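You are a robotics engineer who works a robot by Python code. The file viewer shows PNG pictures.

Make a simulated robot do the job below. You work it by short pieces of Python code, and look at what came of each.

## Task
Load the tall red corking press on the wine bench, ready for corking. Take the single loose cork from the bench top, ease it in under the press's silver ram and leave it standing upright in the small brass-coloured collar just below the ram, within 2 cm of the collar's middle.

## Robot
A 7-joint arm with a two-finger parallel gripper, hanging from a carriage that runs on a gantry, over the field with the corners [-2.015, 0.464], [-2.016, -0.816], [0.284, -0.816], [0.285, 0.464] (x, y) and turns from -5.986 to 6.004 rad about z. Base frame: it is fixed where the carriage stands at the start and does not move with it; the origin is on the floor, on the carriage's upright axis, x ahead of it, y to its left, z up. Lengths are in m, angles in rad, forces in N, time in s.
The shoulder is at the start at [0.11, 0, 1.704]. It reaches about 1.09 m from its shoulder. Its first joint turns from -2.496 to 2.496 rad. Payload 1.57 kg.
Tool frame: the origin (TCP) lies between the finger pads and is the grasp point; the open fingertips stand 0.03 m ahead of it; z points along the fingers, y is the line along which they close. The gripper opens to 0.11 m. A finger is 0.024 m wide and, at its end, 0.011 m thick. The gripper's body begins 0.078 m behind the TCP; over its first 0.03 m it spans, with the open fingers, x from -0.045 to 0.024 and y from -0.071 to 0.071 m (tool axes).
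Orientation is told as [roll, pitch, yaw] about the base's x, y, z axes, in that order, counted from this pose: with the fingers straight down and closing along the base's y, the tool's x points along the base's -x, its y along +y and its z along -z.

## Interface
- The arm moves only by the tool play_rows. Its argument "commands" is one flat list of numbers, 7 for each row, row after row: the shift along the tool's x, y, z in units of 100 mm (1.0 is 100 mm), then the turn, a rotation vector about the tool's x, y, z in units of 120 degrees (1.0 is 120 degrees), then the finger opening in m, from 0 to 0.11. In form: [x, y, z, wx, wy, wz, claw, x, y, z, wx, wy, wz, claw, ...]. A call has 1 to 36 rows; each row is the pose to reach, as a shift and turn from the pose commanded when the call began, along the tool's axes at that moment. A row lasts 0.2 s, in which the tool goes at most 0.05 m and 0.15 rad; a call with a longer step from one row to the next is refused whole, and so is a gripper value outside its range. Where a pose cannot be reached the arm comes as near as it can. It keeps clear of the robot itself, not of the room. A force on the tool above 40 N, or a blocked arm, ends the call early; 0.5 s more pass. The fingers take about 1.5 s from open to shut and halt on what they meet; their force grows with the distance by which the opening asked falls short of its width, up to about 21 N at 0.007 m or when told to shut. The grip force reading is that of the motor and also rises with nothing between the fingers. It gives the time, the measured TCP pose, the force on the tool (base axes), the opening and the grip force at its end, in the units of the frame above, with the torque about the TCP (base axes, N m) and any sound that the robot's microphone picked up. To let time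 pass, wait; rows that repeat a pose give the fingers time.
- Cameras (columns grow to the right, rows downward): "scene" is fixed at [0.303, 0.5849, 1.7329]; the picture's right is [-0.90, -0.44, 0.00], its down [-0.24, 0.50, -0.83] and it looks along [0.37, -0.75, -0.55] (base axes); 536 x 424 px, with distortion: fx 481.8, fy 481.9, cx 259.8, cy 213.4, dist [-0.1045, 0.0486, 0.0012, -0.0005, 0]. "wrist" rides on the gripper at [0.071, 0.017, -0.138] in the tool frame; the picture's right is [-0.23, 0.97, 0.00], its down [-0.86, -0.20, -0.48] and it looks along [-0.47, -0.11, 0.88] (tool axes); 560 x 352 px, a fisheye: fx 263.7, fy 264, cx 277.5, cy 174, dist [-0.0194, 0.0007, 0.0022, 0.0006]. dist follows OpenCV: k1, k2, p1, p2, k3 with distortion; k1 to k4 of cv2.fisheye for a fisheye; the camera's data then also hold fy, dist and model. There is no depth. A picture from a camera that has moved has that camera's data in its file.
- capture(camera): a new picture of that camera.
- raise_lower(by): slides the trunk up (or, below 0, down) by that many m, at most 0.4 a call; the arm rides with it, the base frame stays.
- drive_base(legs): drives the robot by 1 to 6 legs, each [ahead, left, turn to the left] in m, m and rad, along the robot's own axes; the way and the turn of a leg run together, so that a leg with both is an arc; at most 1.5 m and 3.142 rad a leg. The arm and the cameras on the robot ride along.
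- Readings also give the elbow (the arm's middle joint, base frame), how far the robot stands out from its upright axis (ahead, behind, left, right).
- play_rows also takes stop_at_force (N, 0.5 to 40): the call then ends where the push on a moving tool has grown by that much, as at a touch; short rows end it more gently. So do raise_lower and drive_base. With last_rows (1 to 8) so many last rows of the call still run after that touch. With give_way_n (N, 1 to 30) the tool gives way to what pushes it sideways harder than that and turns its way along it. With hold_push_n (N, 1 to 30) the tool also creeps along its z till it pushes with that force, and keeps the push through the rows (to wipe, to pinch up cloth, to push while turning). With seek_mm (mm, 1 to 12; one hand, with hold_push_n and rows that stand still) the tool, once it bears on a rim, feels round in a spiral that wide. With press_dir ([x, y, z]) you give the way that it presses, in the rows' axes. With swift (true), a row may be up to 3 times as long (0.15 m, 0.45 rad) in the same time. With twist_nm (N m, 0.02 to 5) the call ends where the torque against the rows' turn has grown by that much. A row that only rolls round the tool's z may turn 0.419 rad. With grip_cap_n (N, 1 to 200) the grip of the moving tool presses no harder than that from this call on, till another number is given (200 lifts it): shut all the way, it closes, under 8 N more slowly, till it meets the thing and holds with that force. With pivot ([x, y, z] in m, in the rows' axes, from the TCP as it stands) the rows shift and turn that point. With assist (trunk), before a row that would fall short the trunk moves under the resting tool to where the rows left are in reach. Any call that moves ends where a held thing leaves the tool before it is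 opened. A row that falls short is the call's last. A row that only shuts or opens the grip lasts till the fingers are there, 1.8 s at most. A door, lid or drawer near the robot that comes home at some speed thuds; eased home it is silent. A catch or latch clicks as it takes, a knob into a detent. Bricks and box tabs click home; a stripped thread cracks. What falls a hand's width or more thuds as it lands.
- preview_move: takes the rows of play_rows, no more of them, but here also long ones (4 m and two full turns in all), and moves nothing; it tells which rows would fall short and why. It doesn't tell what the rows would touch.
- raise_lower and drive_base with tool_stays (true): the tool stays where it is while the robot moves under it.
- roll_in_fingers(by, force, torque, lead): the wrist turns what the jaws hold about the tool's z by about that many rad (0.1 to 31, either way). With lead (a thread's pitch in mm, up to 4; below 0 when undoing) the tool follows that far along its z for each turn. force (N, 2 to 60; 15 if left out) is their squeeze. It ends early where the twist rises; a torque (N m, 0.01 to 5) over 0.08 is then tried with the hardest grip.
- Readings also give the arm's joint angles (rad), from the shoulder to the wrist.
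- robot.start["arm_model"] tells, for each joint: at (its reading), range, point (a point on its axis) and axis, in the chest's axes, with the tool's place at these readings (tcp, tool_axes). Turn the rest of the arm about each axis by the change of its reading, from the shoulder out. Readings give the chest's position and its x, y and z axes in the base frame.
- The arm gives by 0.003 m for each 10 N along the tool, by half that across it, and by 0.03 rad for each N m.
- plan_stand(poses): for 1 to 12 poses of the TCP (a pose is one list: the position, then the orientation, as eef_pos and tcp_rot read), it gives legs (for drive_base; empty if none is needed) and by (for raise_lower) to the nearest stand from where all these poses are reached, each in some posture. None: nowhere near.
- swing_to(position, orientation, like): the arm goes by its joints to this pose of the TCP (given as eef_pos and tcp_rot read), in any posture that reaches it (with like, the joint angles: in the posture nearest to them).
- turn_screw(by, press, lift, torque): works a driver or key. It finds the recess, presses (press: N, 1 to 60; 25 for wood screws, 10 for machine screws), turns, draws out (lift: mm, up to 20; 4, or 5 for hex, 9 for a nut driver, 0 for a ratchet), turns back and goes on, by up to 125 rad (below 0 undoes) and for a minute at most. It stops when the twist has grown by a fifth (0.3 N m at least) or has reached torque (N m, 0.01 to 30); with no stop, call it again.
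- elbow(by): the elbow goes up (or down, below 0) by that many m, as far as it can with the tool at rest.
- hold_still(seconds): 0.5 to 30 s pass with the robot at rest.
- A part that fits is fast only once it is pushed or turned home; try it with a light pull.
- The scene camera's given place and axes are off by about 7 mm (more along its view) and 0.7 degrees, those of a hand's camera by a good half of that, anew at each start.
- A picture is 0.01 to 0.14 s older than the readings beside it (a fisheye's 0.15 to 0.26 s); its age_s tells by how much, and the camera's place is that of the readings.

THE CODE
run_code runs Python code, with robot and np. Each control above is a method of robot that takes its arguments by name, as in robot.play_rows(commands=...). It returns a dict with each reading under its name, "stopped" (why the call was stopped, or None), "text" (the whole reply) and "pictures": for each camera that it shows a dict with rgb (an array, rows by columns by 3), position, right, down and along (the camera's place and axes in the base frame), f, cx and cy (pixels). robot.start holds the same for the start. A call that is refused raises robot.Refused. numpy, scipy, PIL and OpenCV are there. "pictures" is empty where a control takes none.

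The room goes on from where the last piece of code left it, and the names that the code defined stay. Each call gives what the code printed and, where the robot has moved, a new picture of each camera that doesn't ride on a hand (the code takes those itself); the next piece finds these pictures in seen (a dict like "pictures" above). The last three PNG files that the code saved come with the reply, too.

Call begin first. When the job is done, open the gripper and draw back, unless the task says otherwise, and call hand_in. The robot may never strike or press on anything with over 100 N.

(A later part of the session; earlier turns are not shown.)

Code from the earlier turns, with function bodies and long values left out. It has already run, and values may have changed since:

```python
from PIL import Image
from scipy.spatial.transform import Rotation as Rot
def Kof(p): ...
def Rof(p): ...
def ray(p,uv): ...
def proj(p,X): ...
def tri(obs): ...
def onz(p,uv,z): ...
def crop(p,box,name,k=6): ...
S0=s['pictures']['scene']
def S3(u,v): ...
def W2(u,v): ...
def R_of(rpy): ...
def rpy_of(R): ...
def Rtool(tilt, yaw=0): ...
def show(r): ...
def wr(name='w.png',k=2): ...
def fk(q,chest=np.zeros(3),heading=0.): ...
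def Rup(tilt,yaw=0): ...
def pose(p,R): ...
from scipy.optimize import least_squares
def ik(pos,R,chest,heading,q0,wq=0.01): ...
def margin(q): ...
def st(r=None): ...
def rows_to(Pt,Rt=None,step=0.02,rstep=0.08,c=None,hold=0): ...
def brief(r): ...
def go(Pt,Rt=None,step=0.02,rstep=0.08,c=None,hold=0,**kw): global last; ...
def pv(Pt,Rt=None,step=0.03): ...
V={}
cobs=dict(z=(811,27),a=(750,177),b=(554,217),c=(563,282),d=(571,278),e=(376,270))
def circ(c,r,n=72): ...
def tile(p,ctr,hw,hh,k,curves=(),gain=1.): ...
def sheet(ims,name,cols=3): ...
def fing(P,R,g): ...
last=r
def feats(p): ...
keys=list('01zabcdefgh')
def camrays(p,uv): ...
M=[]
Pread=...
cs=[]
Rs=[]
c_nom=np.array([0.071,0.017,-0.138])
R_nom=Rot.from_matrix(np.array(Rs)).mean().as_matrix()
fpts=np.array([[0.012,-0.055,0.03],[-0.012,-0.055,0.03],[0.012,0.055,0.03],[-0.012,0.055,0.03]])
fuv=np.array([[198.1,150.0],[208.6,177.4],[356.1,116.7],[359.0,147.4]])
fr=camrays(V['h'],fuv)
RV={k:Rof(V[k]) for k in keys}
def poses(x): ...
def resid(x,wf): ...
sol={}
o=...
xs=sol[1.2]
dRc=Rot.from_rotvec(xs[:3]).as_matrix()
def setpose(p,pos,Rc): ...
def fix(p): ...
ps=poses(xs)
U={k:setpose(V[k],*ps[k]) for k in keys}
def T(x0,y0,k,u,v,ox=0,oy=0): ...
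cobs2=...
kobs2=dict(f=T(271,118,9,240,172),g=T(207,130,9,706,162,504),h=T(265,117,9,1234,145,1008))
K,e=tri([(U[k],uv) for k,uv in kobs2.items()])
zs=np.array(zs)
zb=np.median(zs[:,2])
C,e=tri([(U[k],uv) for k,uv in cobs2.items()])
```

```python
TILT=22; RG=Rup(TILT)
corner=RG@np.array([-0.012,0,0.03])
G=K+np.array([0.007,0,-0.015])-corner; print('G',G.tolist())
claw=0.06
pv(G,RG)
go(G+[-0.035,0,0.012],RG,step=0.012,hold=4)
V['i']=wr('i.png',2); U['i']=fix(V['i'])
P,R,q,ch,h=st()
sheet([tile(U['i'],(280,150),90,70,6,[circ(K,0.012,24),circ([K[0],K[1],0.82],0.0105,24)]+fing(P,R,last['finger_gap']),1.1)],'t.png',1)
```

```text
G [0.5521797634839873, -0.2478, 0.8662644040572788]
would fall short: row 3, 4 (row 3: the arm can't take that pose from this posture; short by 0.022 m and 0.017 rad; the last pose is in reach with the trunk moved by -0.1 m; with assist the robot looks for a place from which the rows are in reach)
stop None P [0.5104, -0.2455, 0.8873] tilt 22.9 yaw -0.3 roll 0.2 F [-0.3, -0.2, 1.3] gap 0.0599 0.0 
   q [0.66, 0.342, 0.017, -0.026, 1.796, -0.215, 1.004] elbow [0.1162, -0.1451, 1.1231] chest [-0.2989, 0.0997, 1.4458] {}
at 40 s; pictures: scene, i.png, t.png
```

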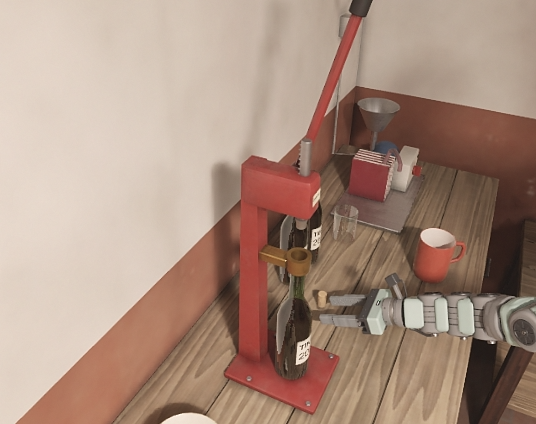

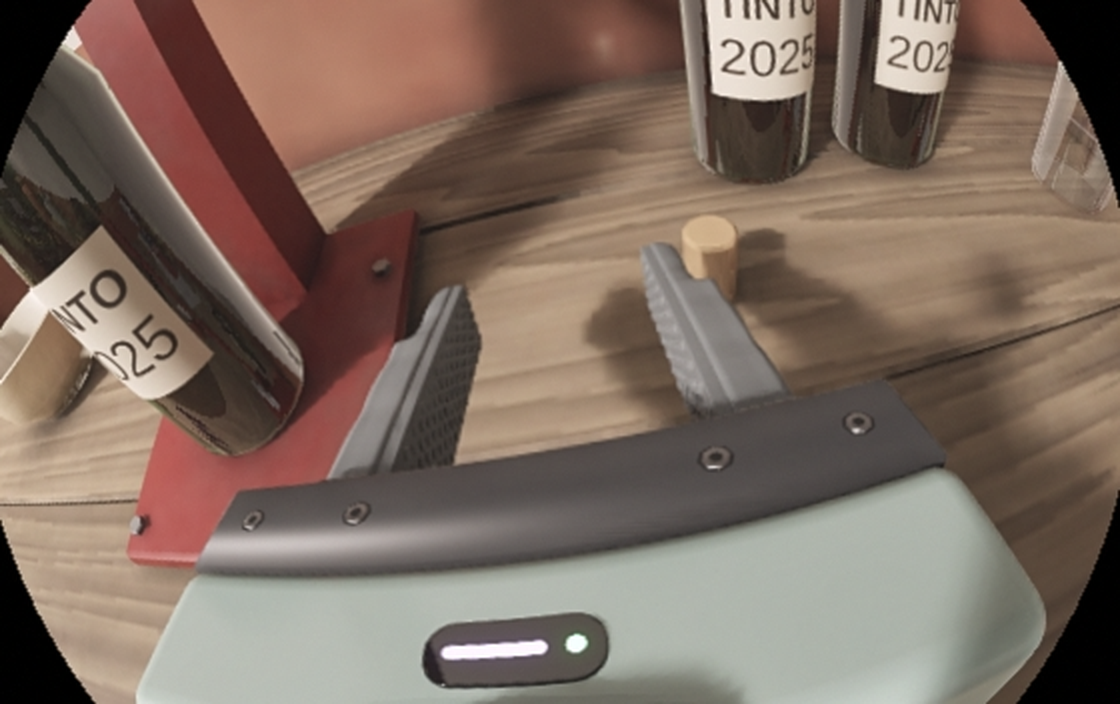

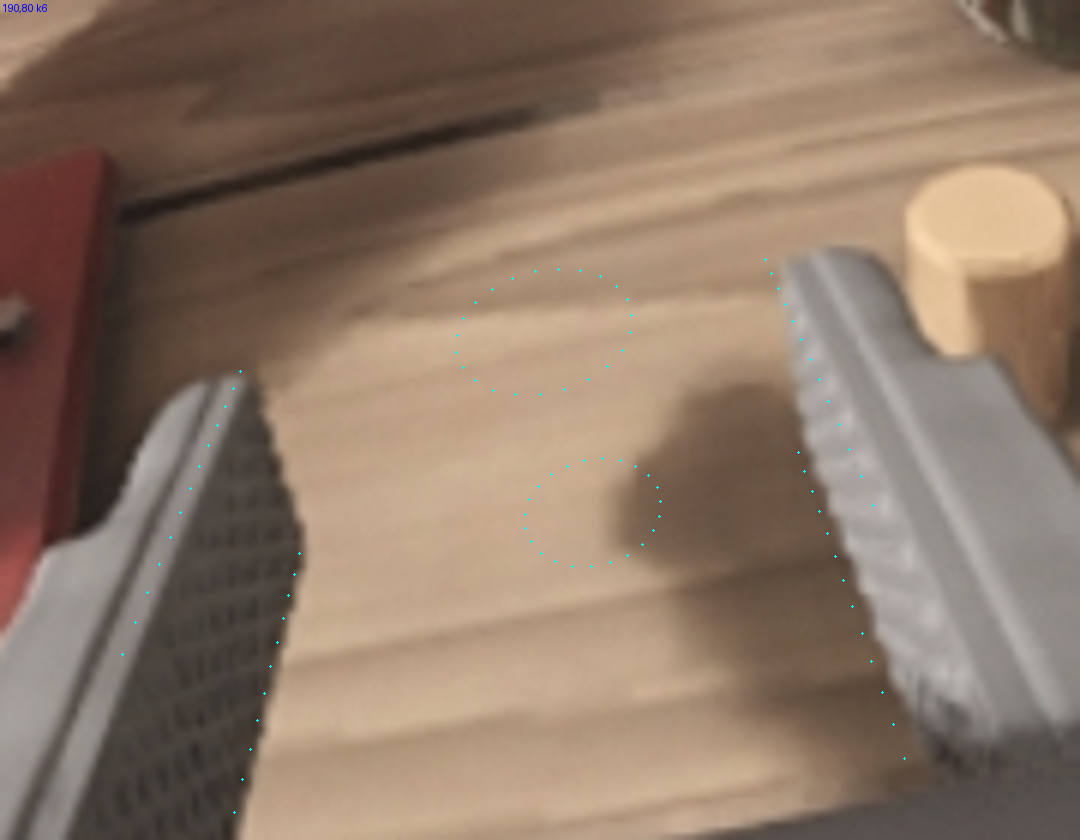

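```python
print(last['text'])
V['j']=wr('j.png'); U['j']=fix(V['j'])
print('cork now (top at 0.859)',onz(U['i'],T(190,80,6,987,220),0.8589).tolist())
S1=seen['scene']
a=S0['rgb'];b=S1['rgb']
im=np.concatenate([a[180:420,220:480],b[180:420,220:480]],1)
Image.fromarray(im).resize((im.shape[1]*3,im.shape[0]*3),Image.BICUBIC).save('t.png')
```

```text
t: 39.6
eef_pos: [0.5104, -0.2455, 0.8873]
tcp_rot: [0.009, 1.171, -3.137]
ft_force: [-0.3, -0.2, 1.3]
moment: [-0.03, -0.03, 0.0]
finger_gap: 0.0599
grip_force: 0.0
joint angles: [0.66, 0.342, 0.017, -0.026, 1.796, -0.215, 1.004]
elbow: [0.1162, -0.1451, 1.1231]
out of reach, approached as far as the arm can: row 5 (row 5: the arm can't take that pose from this posture; short by 0.012 m and 0.017 rad)
joints allow a turn about the tool's z of: [2.094, -4.014]
trunk travel left (down, up): [-0.382, 0.213]
robot x, y, heading: [-0.3008, 0.0963, 0.009]
stands out: [0.84, 0.14, 0.106, 0.411]
chest position: [-0.2989, 0.0997, 1.4458]
chest axes: [[1.0, 0.0055, 0.0001], [-0.0055, 1.0, 0.0], [-0.0001, 0.0, 1.0]]
cork now (top at 0.859) [0.5731, -0.3105, 0.8589]
at 40 s; pictures: j.png, t.png
```

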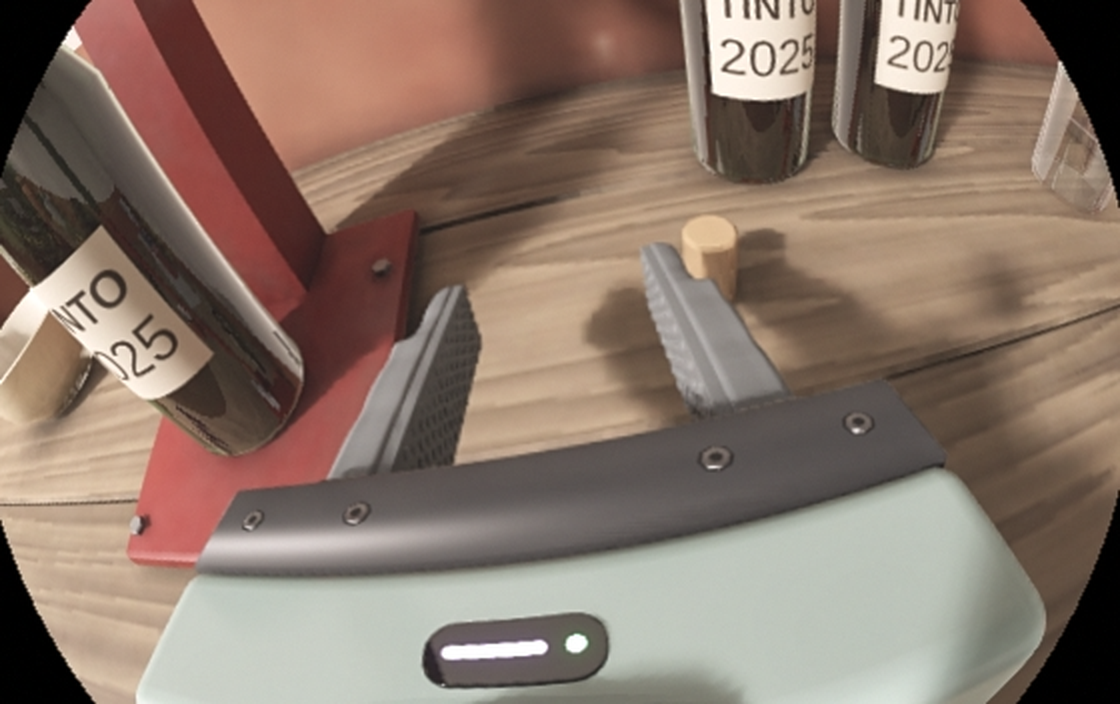

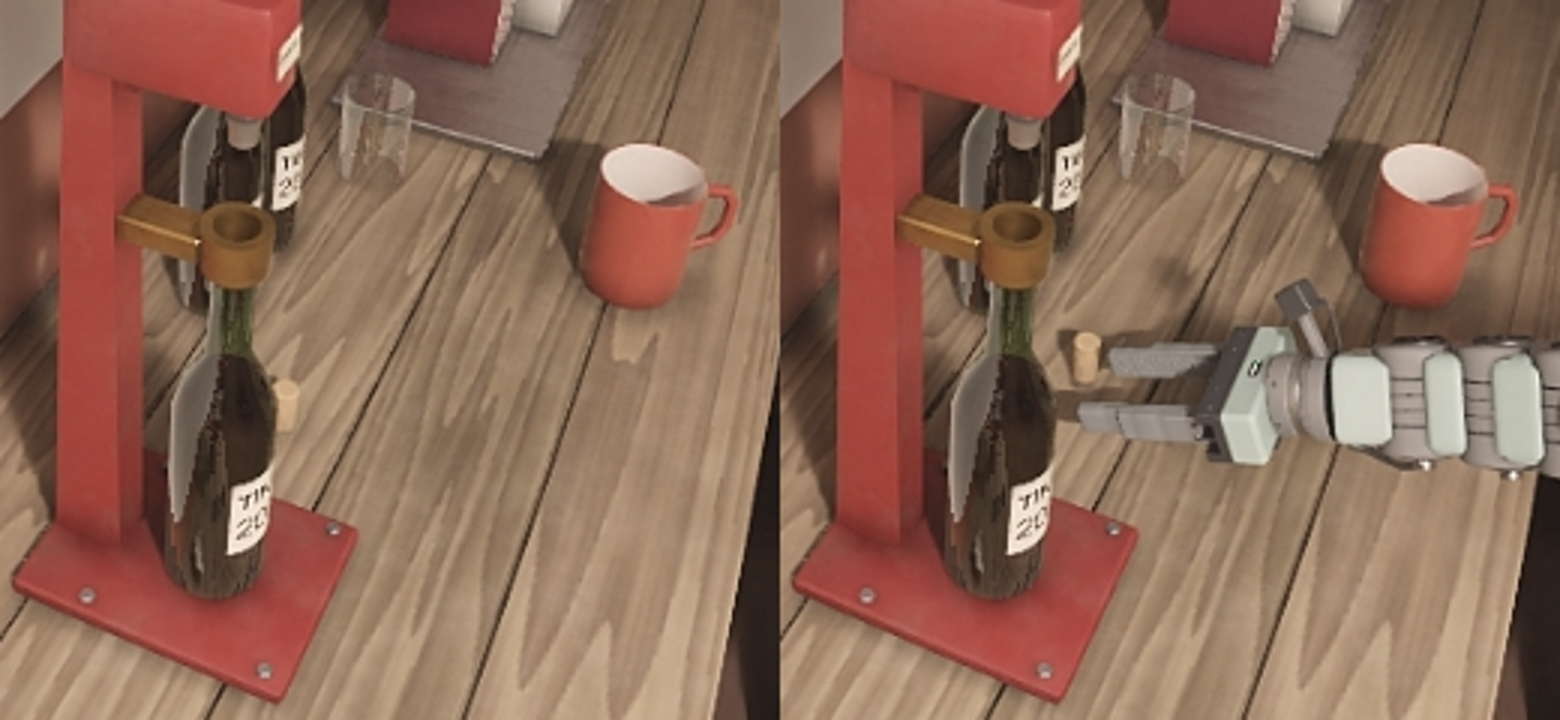

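```python
_brief=brief
def brief(r):
    _brief(r)
    for l in r['text'].split('\n'):
        if not any(l.startswith(k) for k in ('t:','eef','tcp_rot','ft_force','moment','finger_gap','grip_force','joint','elbow','trunk','robot x','stands','chest')): print('   >>',l)
go([0.46,-0.2455,0.925],RG,step=0.008,hold=2)
G=np.array([0.5731,-0.3105,0.8589])+np.array([0.007,0,-0.015])-corner
for b in ((-0.3,0.1,1.33),(-0.24,0.05,1.38),(-0.24,0.0,1.38),(-0.2,0.05,1.40),(-0.2,0.1,1.38)):
    q_,e=ik(G,RG,np.array(b),0,np.array([0.95,0.18,-0.13,0.3,0.7,-0.33,2.1]),0.003); print(b,q_,round(e,4),round(margin(q_),2),fk(q_,np.array(b))[2][3])
```

```text
stop None P [0.459, -0.246, 0.9246] tilt 22.0 yaw -0.2 roll 0.0 F [-0.1, -0.4, 0.9] gap 0.0599 0.0 
   q [0.314, 0.192, 0.269, 0.18, 1.642, -0.236, 1.744] elbow [0.0338, -0.1205, 1.0734] chest [-0.3004, 0.0992, 1.444] {}
   >> mean force: [-0.03, 0.33, 0.23]
(-0.3, 0.1, 1.33) [ 0.608  0.36   0.126 -0.041  1.79  -0.26   1.028] 0.1444 0.86 [ 0.132 -0.21   1.084]
(-0.24, 0.05, 1.38) [ 0.61   0.317  0.12  -0.065  1.984 -0.294  0.763] 0.0276 0.88 [ 0.172 -0.244  1.091]
(-0.24, 0.0, 1.38) [ 0.716  0.258  0.022  0.125  1.356 -0.239  1.555] 0.0 1.16 [ 0.144 -0.261  1.034]
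(-0.2, 0.05, 1.4) [ 0.7    0.275  0.1    0.008  1.816 -0.289  0.972] 0.0001 1.05 [ 0.17  -0.244  1.072]
(-0.2, 0.1, 1.38) [ 0.715  0.315  0.128 -0.04   1.826 -0.311  0.896] 0.0353 0.99 [ 0.176 -0.225  1.09 ]
at 42 s; pictures: scene
```

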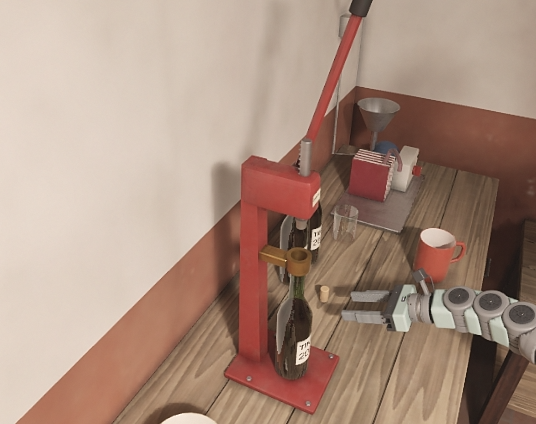

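```python
V['k']=wr('k.png'); U['k']=fix(V['k'])
r=robot.hold_still(seconds=2); last=r; brief(r)
V['l']=wr('l.png'); U['l']=fix(V['l'])
```

```text
stop None P [0.4588, -0.2459, 0.9245] tilt 22.0 yaw -0.2 roll 0.0 F [-0.4, 0.2, -0.1] gap 0.0599 0.0 
   q [0.314, 0.194, 0.269, 0.18, 1.642, -0.236, 1.742] elbow [0.0338, -0.1205, 1.0734] chest [-0.3004, 0.0992, 1.444] {}
   >> mean force: [0.0, 0.02, -0.05]
at 44 s; pictures: scene, k.png, l.png
```

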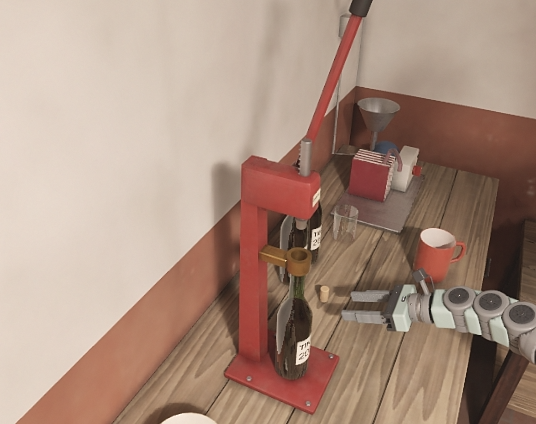

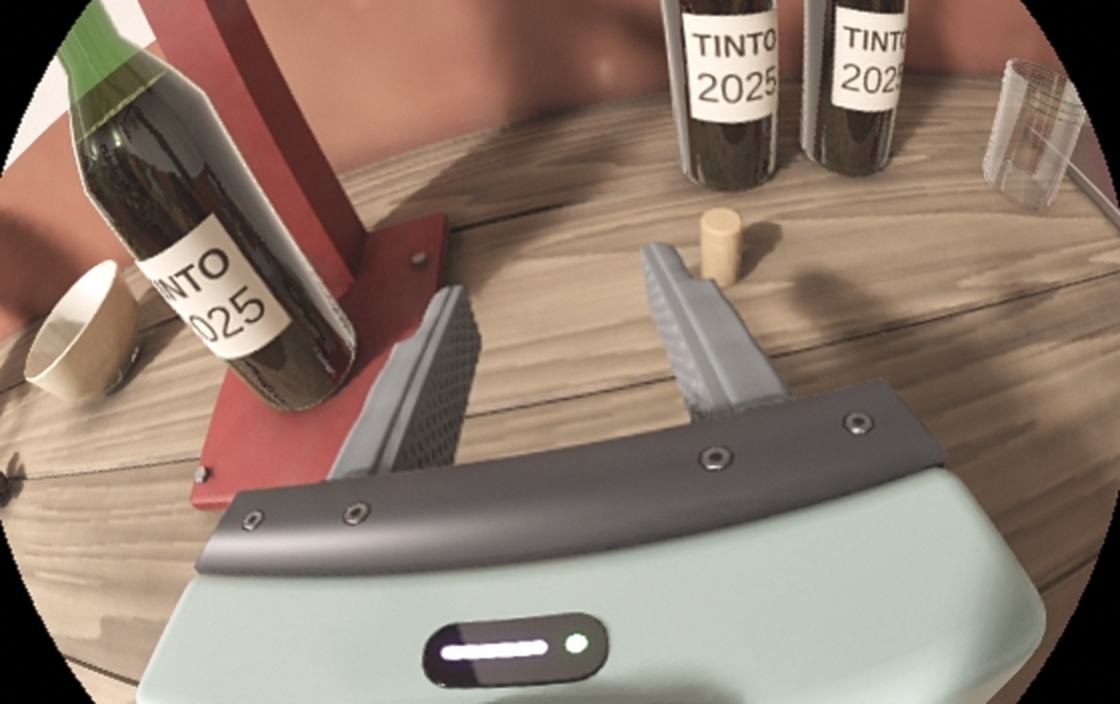

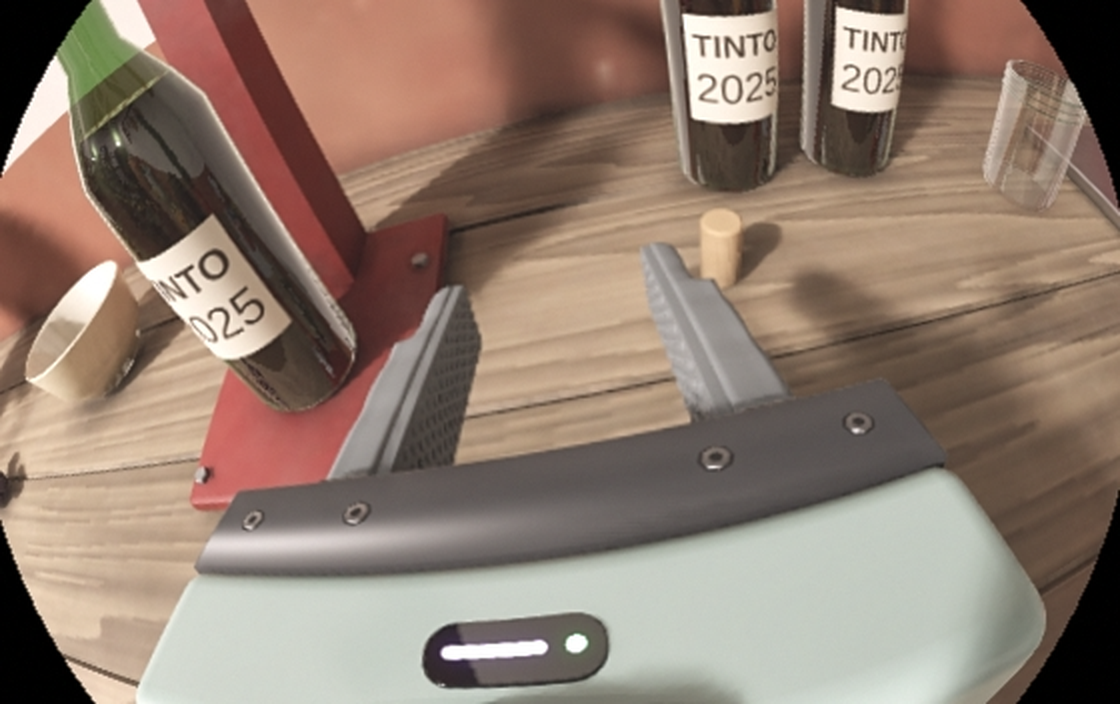

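```python
K=onz(U['l'],W2(720,220),0.8589); print(K.tolist())
for n,uv in dict(tblcorner=(136,100),thing=(125,35),leg=(246,75),benchedge=(250,86)).items():
    print(n,onz(U['1'],W2(*uv),0.82),onz(U['1'],W2(*uv),0.72))
G=K+np.array([0.007,0,-0.015])-corner
for b in ((-0.22,-0.03,1.38),(-0.2,-0.05,1.40),(-0.18,-0.03,1.40),(-0.15,-0.03,1.42)):
  for dP in ([0,0,0],[-0.09,0.06,0.06]):
    q_,e=ik(G+dP,RG,np.array(b),0,np.array([0.8,0.15,-0.0,0.3,0.9,-0.33,2.1]),0.003); print(b,q_,round(e,4),round(margin(q_),2),fk(q_,np.array(b))[2][3])
```

```text
[0.5756, -0.3317, 0.8589]
tblcorner [ 0.108 -0.452  0.82 ] [ 0.077 -0.544  0.72 ]
thing [-0.02  -0.442  0.82 ] [-0.068 -0.533  0.72 ]
leg [ 0.174 -0.21   0.82 ] [ 0.152 -0.27   0.72 ]
benchedge [ 0.194 -0.208  0.82 ] [ 0.175 -0.268  0.72 ]
(-0.22, -0.03, 1.38) [ 0.766  0.219 -0.02   0.234  0.982 -0.277  1.986] 0.0 1.02 [ 0.142 -0.265  1.004]
(-0.22, -0.03, 1.38) [ 0.802  0.107 -0.073  0.489  0.632 -0.453  2.5  ] 0.0 0.5 [ 0.073 -0.172  0.943]
(-0.2, -0.05, 1.4) [ 0.77   0.189 -0.025  0.258  0.969 -0.278  1.989] 0.0 1.01 [ 0.142 -0.264  1.003]
(-0.2, -0.05, 1.4) [ 0.809  0.078 -0.078  0.496  0.645 -0.441  2.447] 0.0 0.55 [ 0.071 -0.168  0.954]
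(-0.18, -0.03, 1.4) [ 0.821  0.183 -0.02   0.265  0.997 -0.296  1.962] 0.0 1.04 [ 0.145 -0.253  0.999]
(-0.18, -0.03, 1.4) [ 0.852  0.078 -0.042  0.498  0.736 -0.445  2.45 ] 0.0 0.55 [ 0.072 -0.168  0.951]
(-0.15, -0.03, 1.42) [ 0.875  0.162 -0.021  0.263  1.065 -0.3    1.849] 0.0 1.14 [ 0.149 -0.248  1.006]
(-0.15, -0.03, 1.42) [ 0.887  0.058 -0.009  0.493  0.833 -0.428  2.391] 0.0 0.61 [ 0.069 -0.165  0.965]
at 44 s; pictures: none, as the robot has not moved
```

```python
go([0.46,-0.26,0.955],RG,step=0.01,hold=1)
r=robot.drive_base(legs=[[0.11,-0.125,0]],tool_stays=True,stop_at_force=10); last=r; brief(r)
r=robot.raise_lower(by=-0.035,tool_stays=True,stop_at_force=10); last=r; brief(r)
pv(G,RG,0.02)
V['m']=wr('m.png'); U['m']=fix(V['m'])
```

```text
stop None P [0.4578, -0.2582, 0.9549] tilt 22.0 yaw -0.0 roll 0.0 F [0.3, 0.5, 0.3] gap 0.0599 0.1 
   q [0.281, 0.197, 0.312, 0.188, 1.63, -0.248, 1.838] elbow [0.0336, -0.1301, 1.0902] chest [-0.3004, 0.0992, 1.444] {}
stop None P [0.4592, -0.2587, 0.9563] tilt 21.9 yaw -0.1 roll 0.0 F [0.4, -0.3, 0.7] gap 0.0599 0.0 
   q [0.154, -0.035, 0.522, 0.403, 1.379, -0.106, 2.777] elbow [-0.0071, -0.237, 1.0806] chest [-0.1903, -0.0258, 1.444] {}
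stop None P [0.4591, -0.2586, 0.9564] tilt 21.9 yaw -0.1 roll 0.0 F [-0.5, -0.5, -0.3] gap 0.0599 0.1 
   q [0.236, -0.026, 0.555, 0.436, 1.286, -0.131, 2.944] elbow [-0.0064, -0.248, 1.0645] chest [-0.1907, -0.025, 1.4088] {}
every row is in reach
at 51 s; pictures: scene, m.png
```

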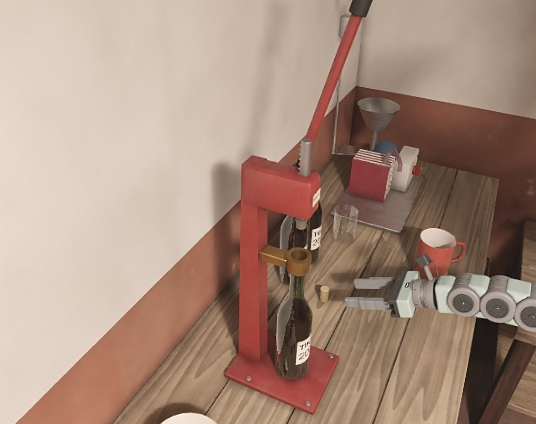

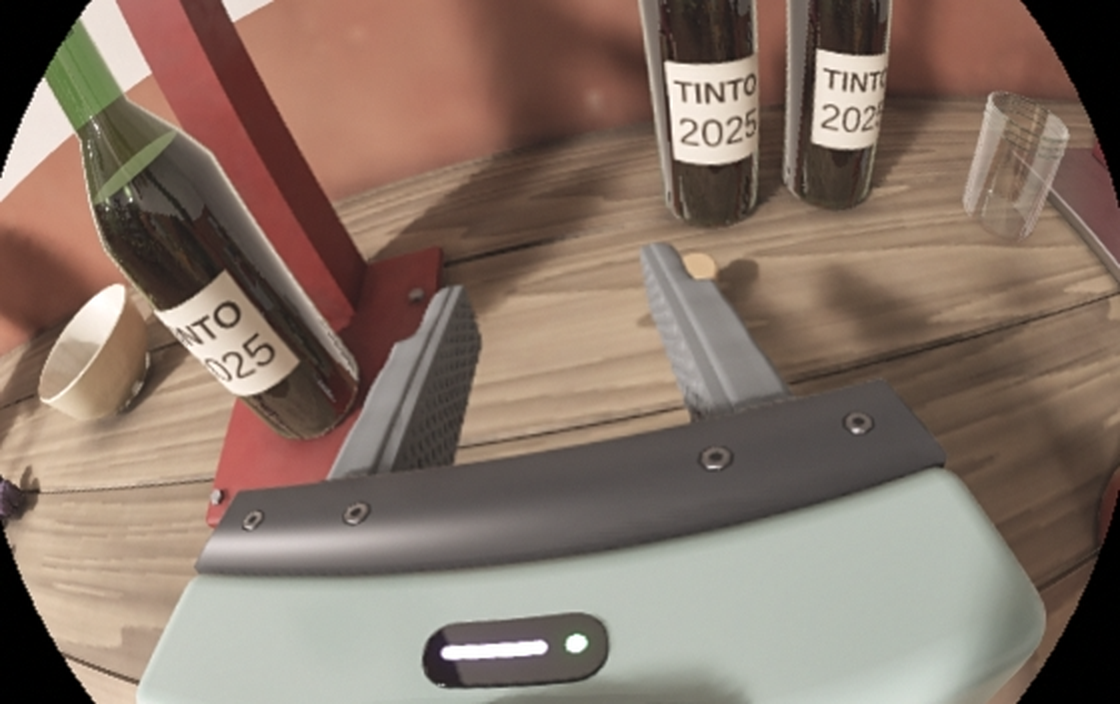

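```python
go(G+[-0.075,0,0.045],RG,step=0.012,hold=3)
V['n']=wr('n.png'); U['n']=fix(V['n'])
def cview(k,name='t.png'):
    P,R,q,ch,h=st()
    return tile(U[k],(280,155),70,55,6,[circ(K,0.012,24),circ([K[0],K[1],0.82],0.0105,24)]+fing(P,R,last['finger_gap']),1.1)
a=cview('n')
go(G+[-0.04,0,0.015],RG,step=0.008,hold=3)
V['o']=wr('n.png'); U['o']=fix(V['o'])
sheet([a,cview('o')],'t.png',2)
```

```text
stop None P [0.4832, -0.3321, 0.909] tilt 21.8 yaw 0.0 roll 0.0 F [0.4, 0.4, 0.3] gap 0.0599 0.0 
   q [0.356, 0.065, 0.356, 0.333, 1.557, -0.209, 2.185] elbow [0.0371, -0.2363, 1.017] chest [-0.19, -0.0246, 1.4085] {}
   >> mean force: [-0.06, 0.08, 0.04]
stop None P [0.5198, -0.3315, 0.882] tilt 22.2 yaw 0.2 roll 0.1 F [-0.4, 0.2, -0.8] gap 0.0599 0.0 
   q [0.339, 0.106, 0.284, 0.279, 1.534, -0.213, 2.009] elbow [0.0776, -0.2292, 1.0105] chest [-0.1899, -0.0246, 1.4085] {}
   >> mean force: [0.24, 0.16, 0.17]
at 56 s; pictures: scene, n.png, t.png
```

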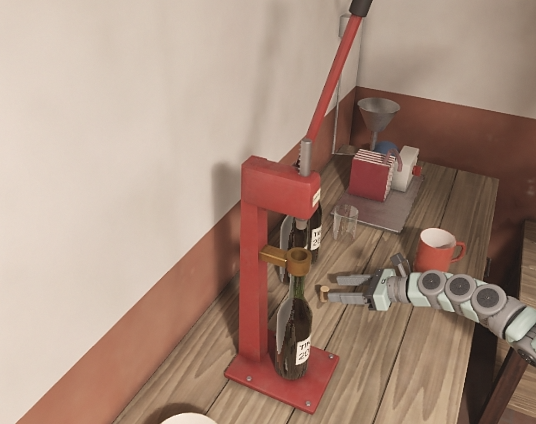

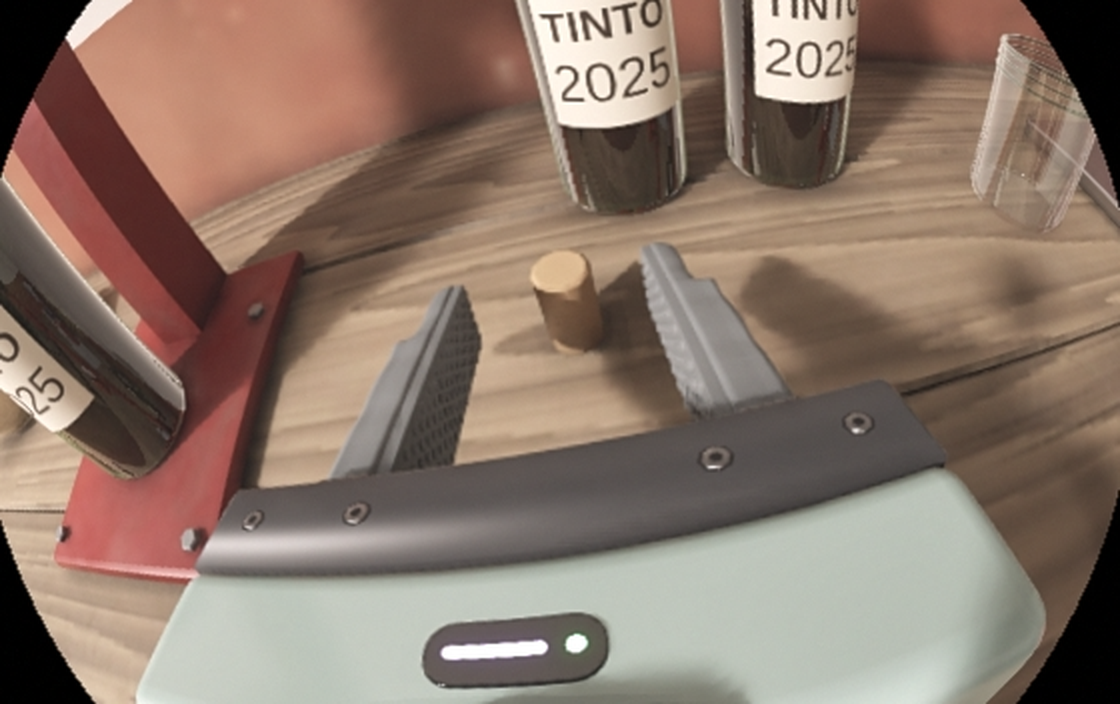

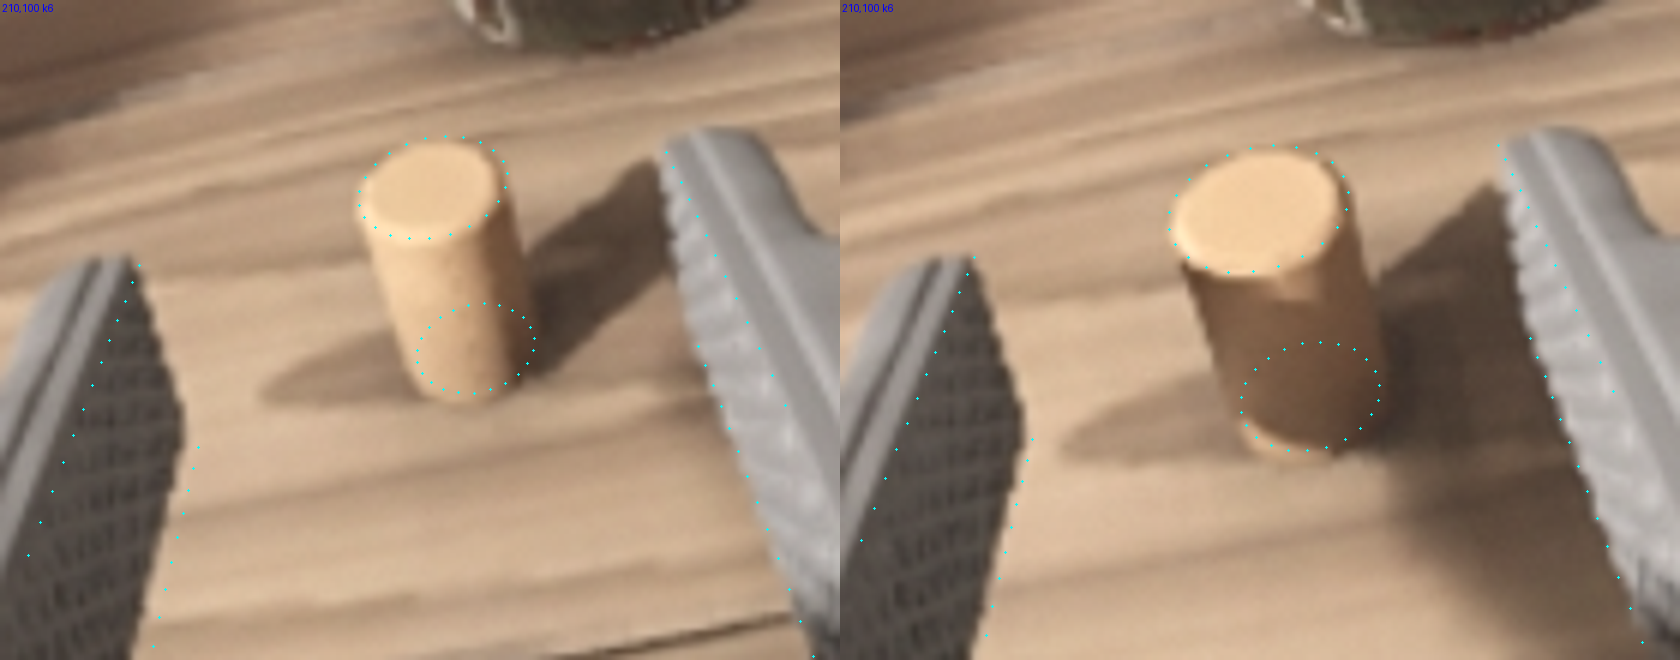

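```python
K,e=tri([(U['l'],W2(720,220)),(U['n'],T(210,100,6,431,192)),(U['o'],T(210,100,6,1259,213,840))]); print(K.tolist(),e)
K=np.array([0.575,-0.3317,0.8585])
G=K+np.array([0.007,0,-0.015])-corner
go(G,RG,step=0.005,hold=3,stop_at_force=5)
V['p']=wr('n.png'); U['p']=fix(V['p'])
P,R,q,ch,h=st()
sheet([tile(U['p'],(280,170),70,60,8,[circ(K,0.012,24),circ([K[0],K[1],0.819],0.0105,24)]+fing(P,R,last['finger_gap']),1.1)],'t.png',1)
```

```text
[0.5744, -0.3315, 0.8592] [0.0006, 0.0004, 0.0004]
stop None P [0.5581, -0.331, 0.8653] tilt 22.0 yaw -0.5 roll 0.1 F [0.0, 0.5, 0.6] gap 0.0599 0.1 
   q [0.356, 0.155, 0.215, 0.222, 1.524, -0.209, 1.829] elbow [0.1252, -0.2201, 1.0102] chest [-0.1899, -0.0246, 1.4085] {}
   >> mean force: [-0.03, -0.06, 0.03]
at 58 s; pictures: scene, n.png, t.png
```

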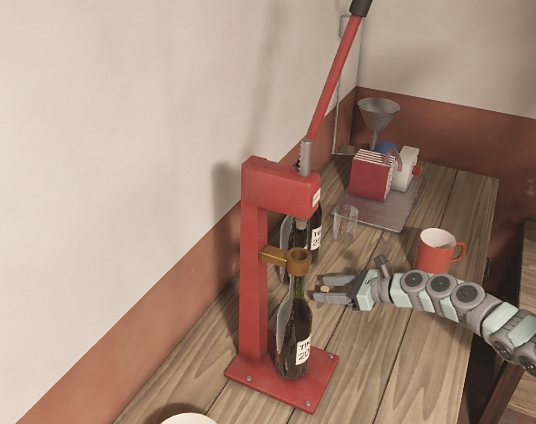

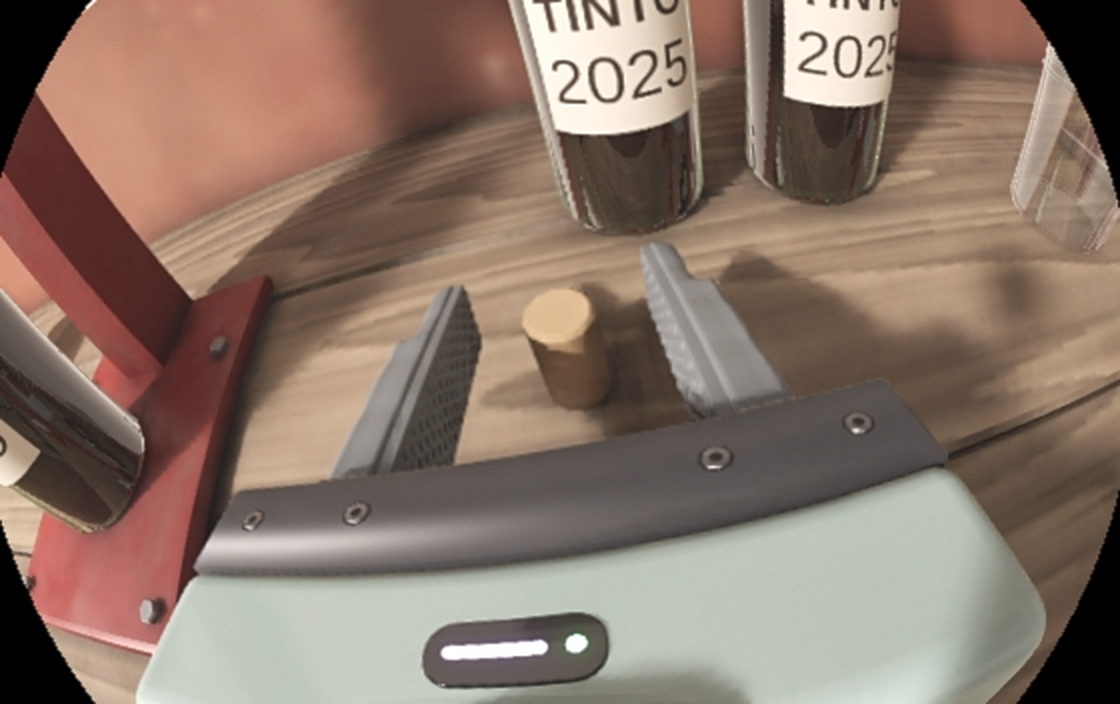

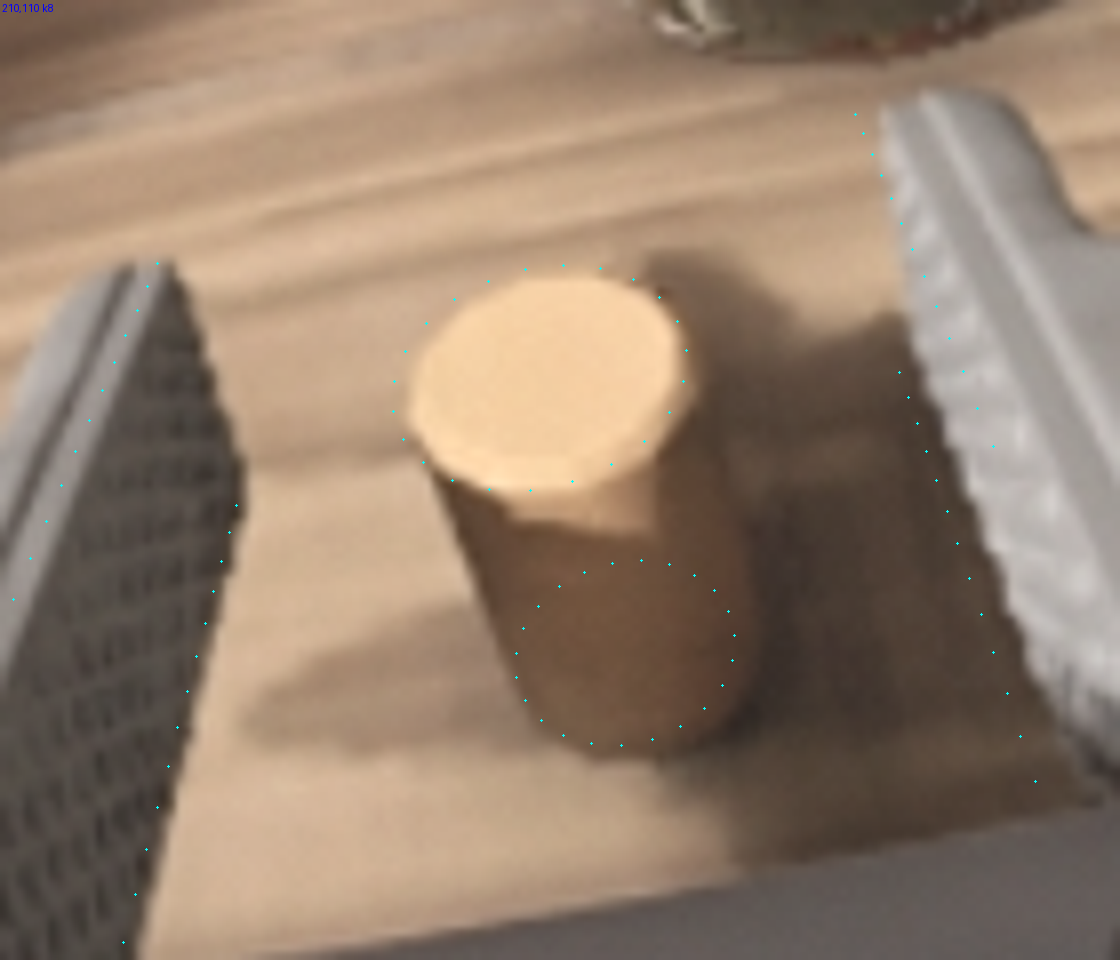

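```python
def still(c,n=1,**kw):
    global last,claw
    claw=c
    r=robot.play_rows(commands=[0,0,0,0,0,0,float(c)]*n,**kw); last=r; brief(r); return r
still(0.034,2)
still(0.0,8,grip_cap_n=10)
V['q']=wr('n.png'); U['q']=fix(V['q'])
sheet([tile(U['q'],(280,170),70,60,8,[],1.1)],'t.png',1)
```

```text
stop None P [0.5581, -0.3311, 0.8653] tilt 22.0 yaw -0.5 roll 0.1 F [0.4, 0.2, 0.0] gap 0.0337 0.0 
   q [0.356, 0.155, 0.215, 0.222, 1.524, -0.209, 1.829] elbow [0.1252, -0.2201, 1.0102] chest [-0.1899, -0.0246, 1.4085] {}
   >> mean force: [-0.07, -0.24, 0.04]
stop None P [0.5581, -0.3313, 0.8653] tilt 22.1 yaw -0.4 roll 0.0 F [0.5, 0.2, 0.2] gap 0.0229 10.3 
   q [0.356, 0.157, 0.215, 0.222, 1.524, -0.209, 1.829] elbow [0.1252, -0.2201, 1.0102] chest [-0.1899, -0.0246, 1.4085] {}
   >> mean force: [-0.19, 0.0, -0.01]
at 62 s; pictures: scene, n.png, t.png
```

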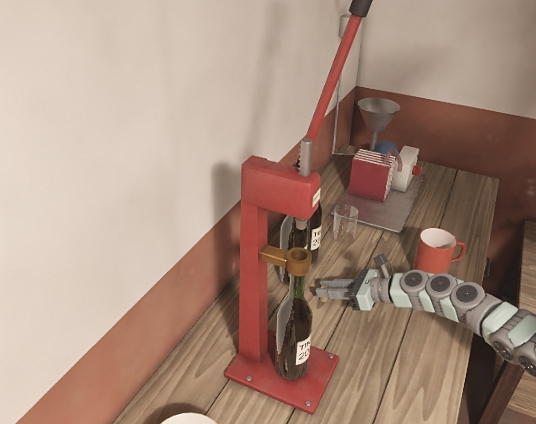

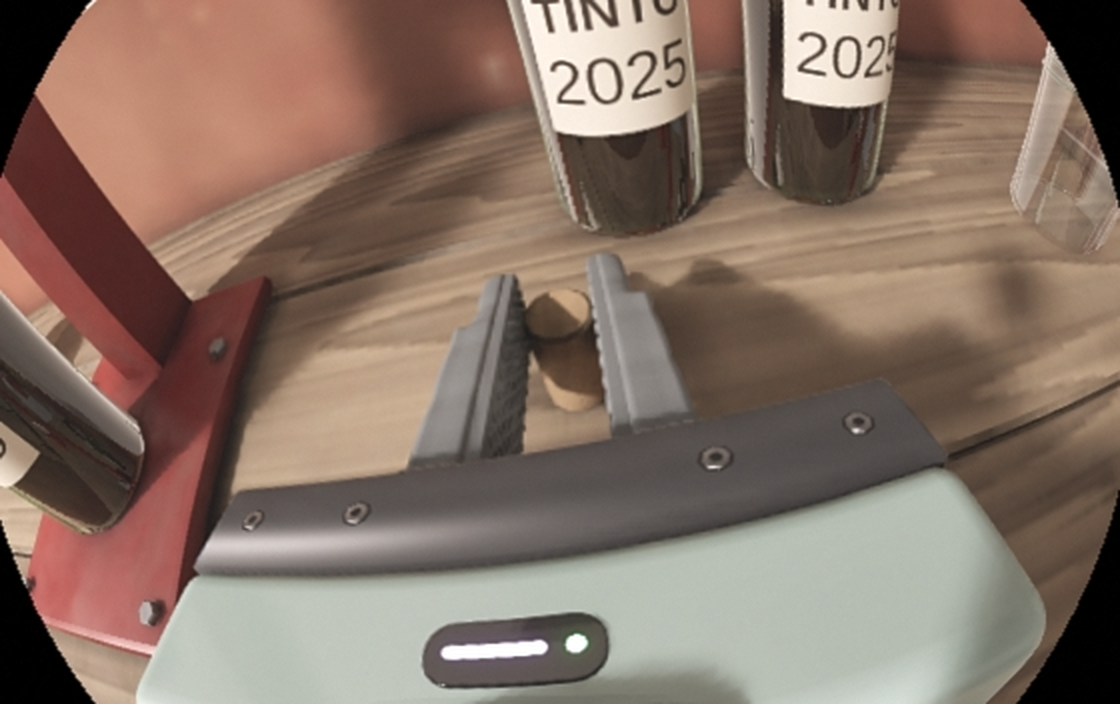

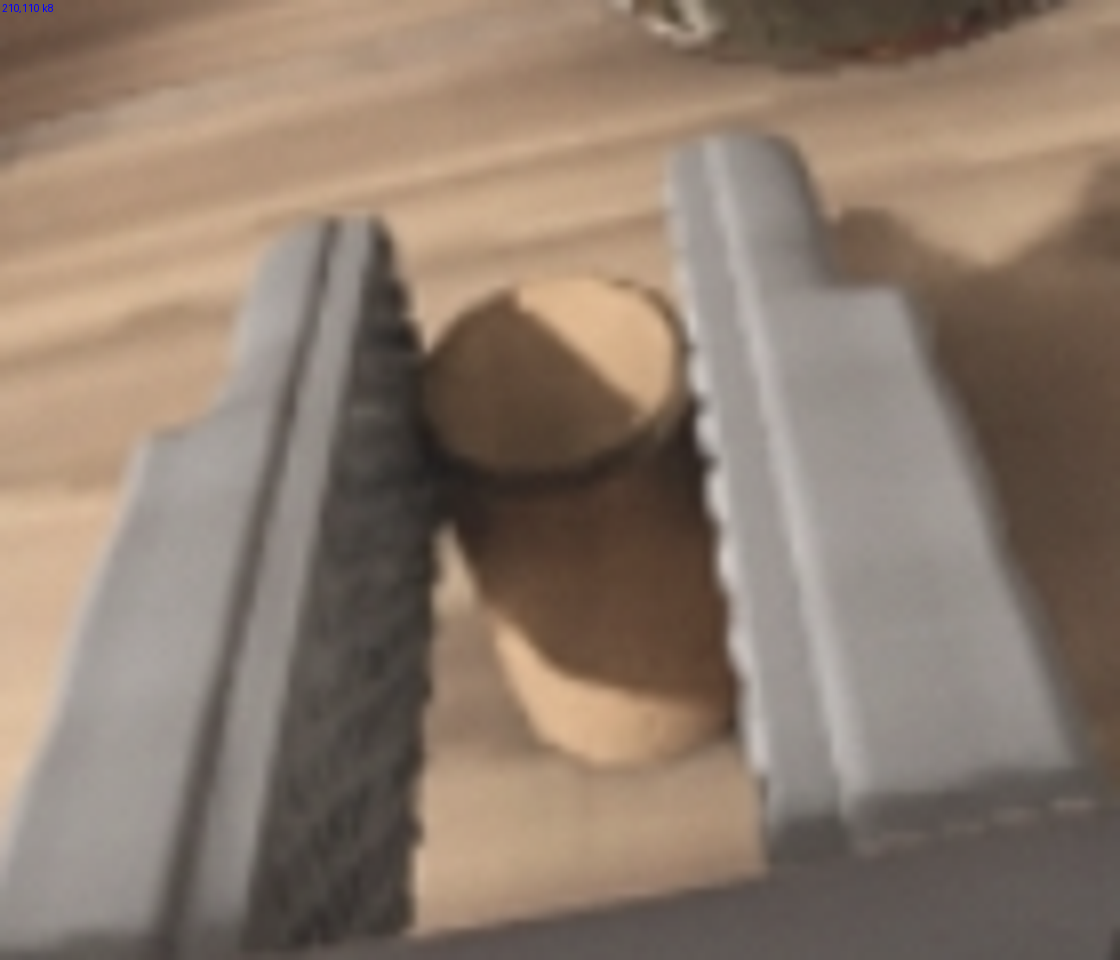

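```python
P,R,q,ch,h=st()
Kt=np.array([0.5746,-0.3316,0.8587])
ktop=R.T@(Kt-P); kup=R.T@np.array([0,0,1.]); print(ktop.tolist(),kup.tolist())
Rgrasp=R.copy()
go(P+[0,0,0.02],step=0.004)
go(P+[-0.015,0,0.07],step=0.01,hold=2)
V['r']=wr('n.png'); U['r']=fix(V['r'])
sheet([tile(U[k],(280,170),50,50,8,[],1.2) for k in 'qr'],'t.png',2)
```

```text
[9.446046776969818e-05, 0.0001886740725259294, 0.017772323407882925] [0.9264990710428543, 0.0007525936023048138, -0.37629629942320486]
stop None P [0.5577, -0.332, 0.8857] tilt 22.0 yaw -0.3 roll 0.0 F [0.6, 1.4, -0.3] gap 0.0229 10.1 
   q [0.309, 0.147, 0.255, 0.243, 1.497, -0.209, 1.962] elbow [0.1204, -0.2235, 1.0186] chest [-0.1899, -0.0246, 1.4085] {}
stop None P [0.543, -0.3321, 0.9357] tilt 22.0 yaw -0.4 roll 0.0 F [0.9, -0.2, -0.5] gap 0.0229 9.8 
   q [0.25, 0.113, 0.356, 0.3, 1.461, -0.213, 2.262] elbow [0.0911, -0.2408, 1.0346] chest [-0.1899, -0.0246, 1.4085] {}
   >> mean force: [-0.44, 0.63, -0.05]
at 66 s; pictures: scene, n.png, t.png
```

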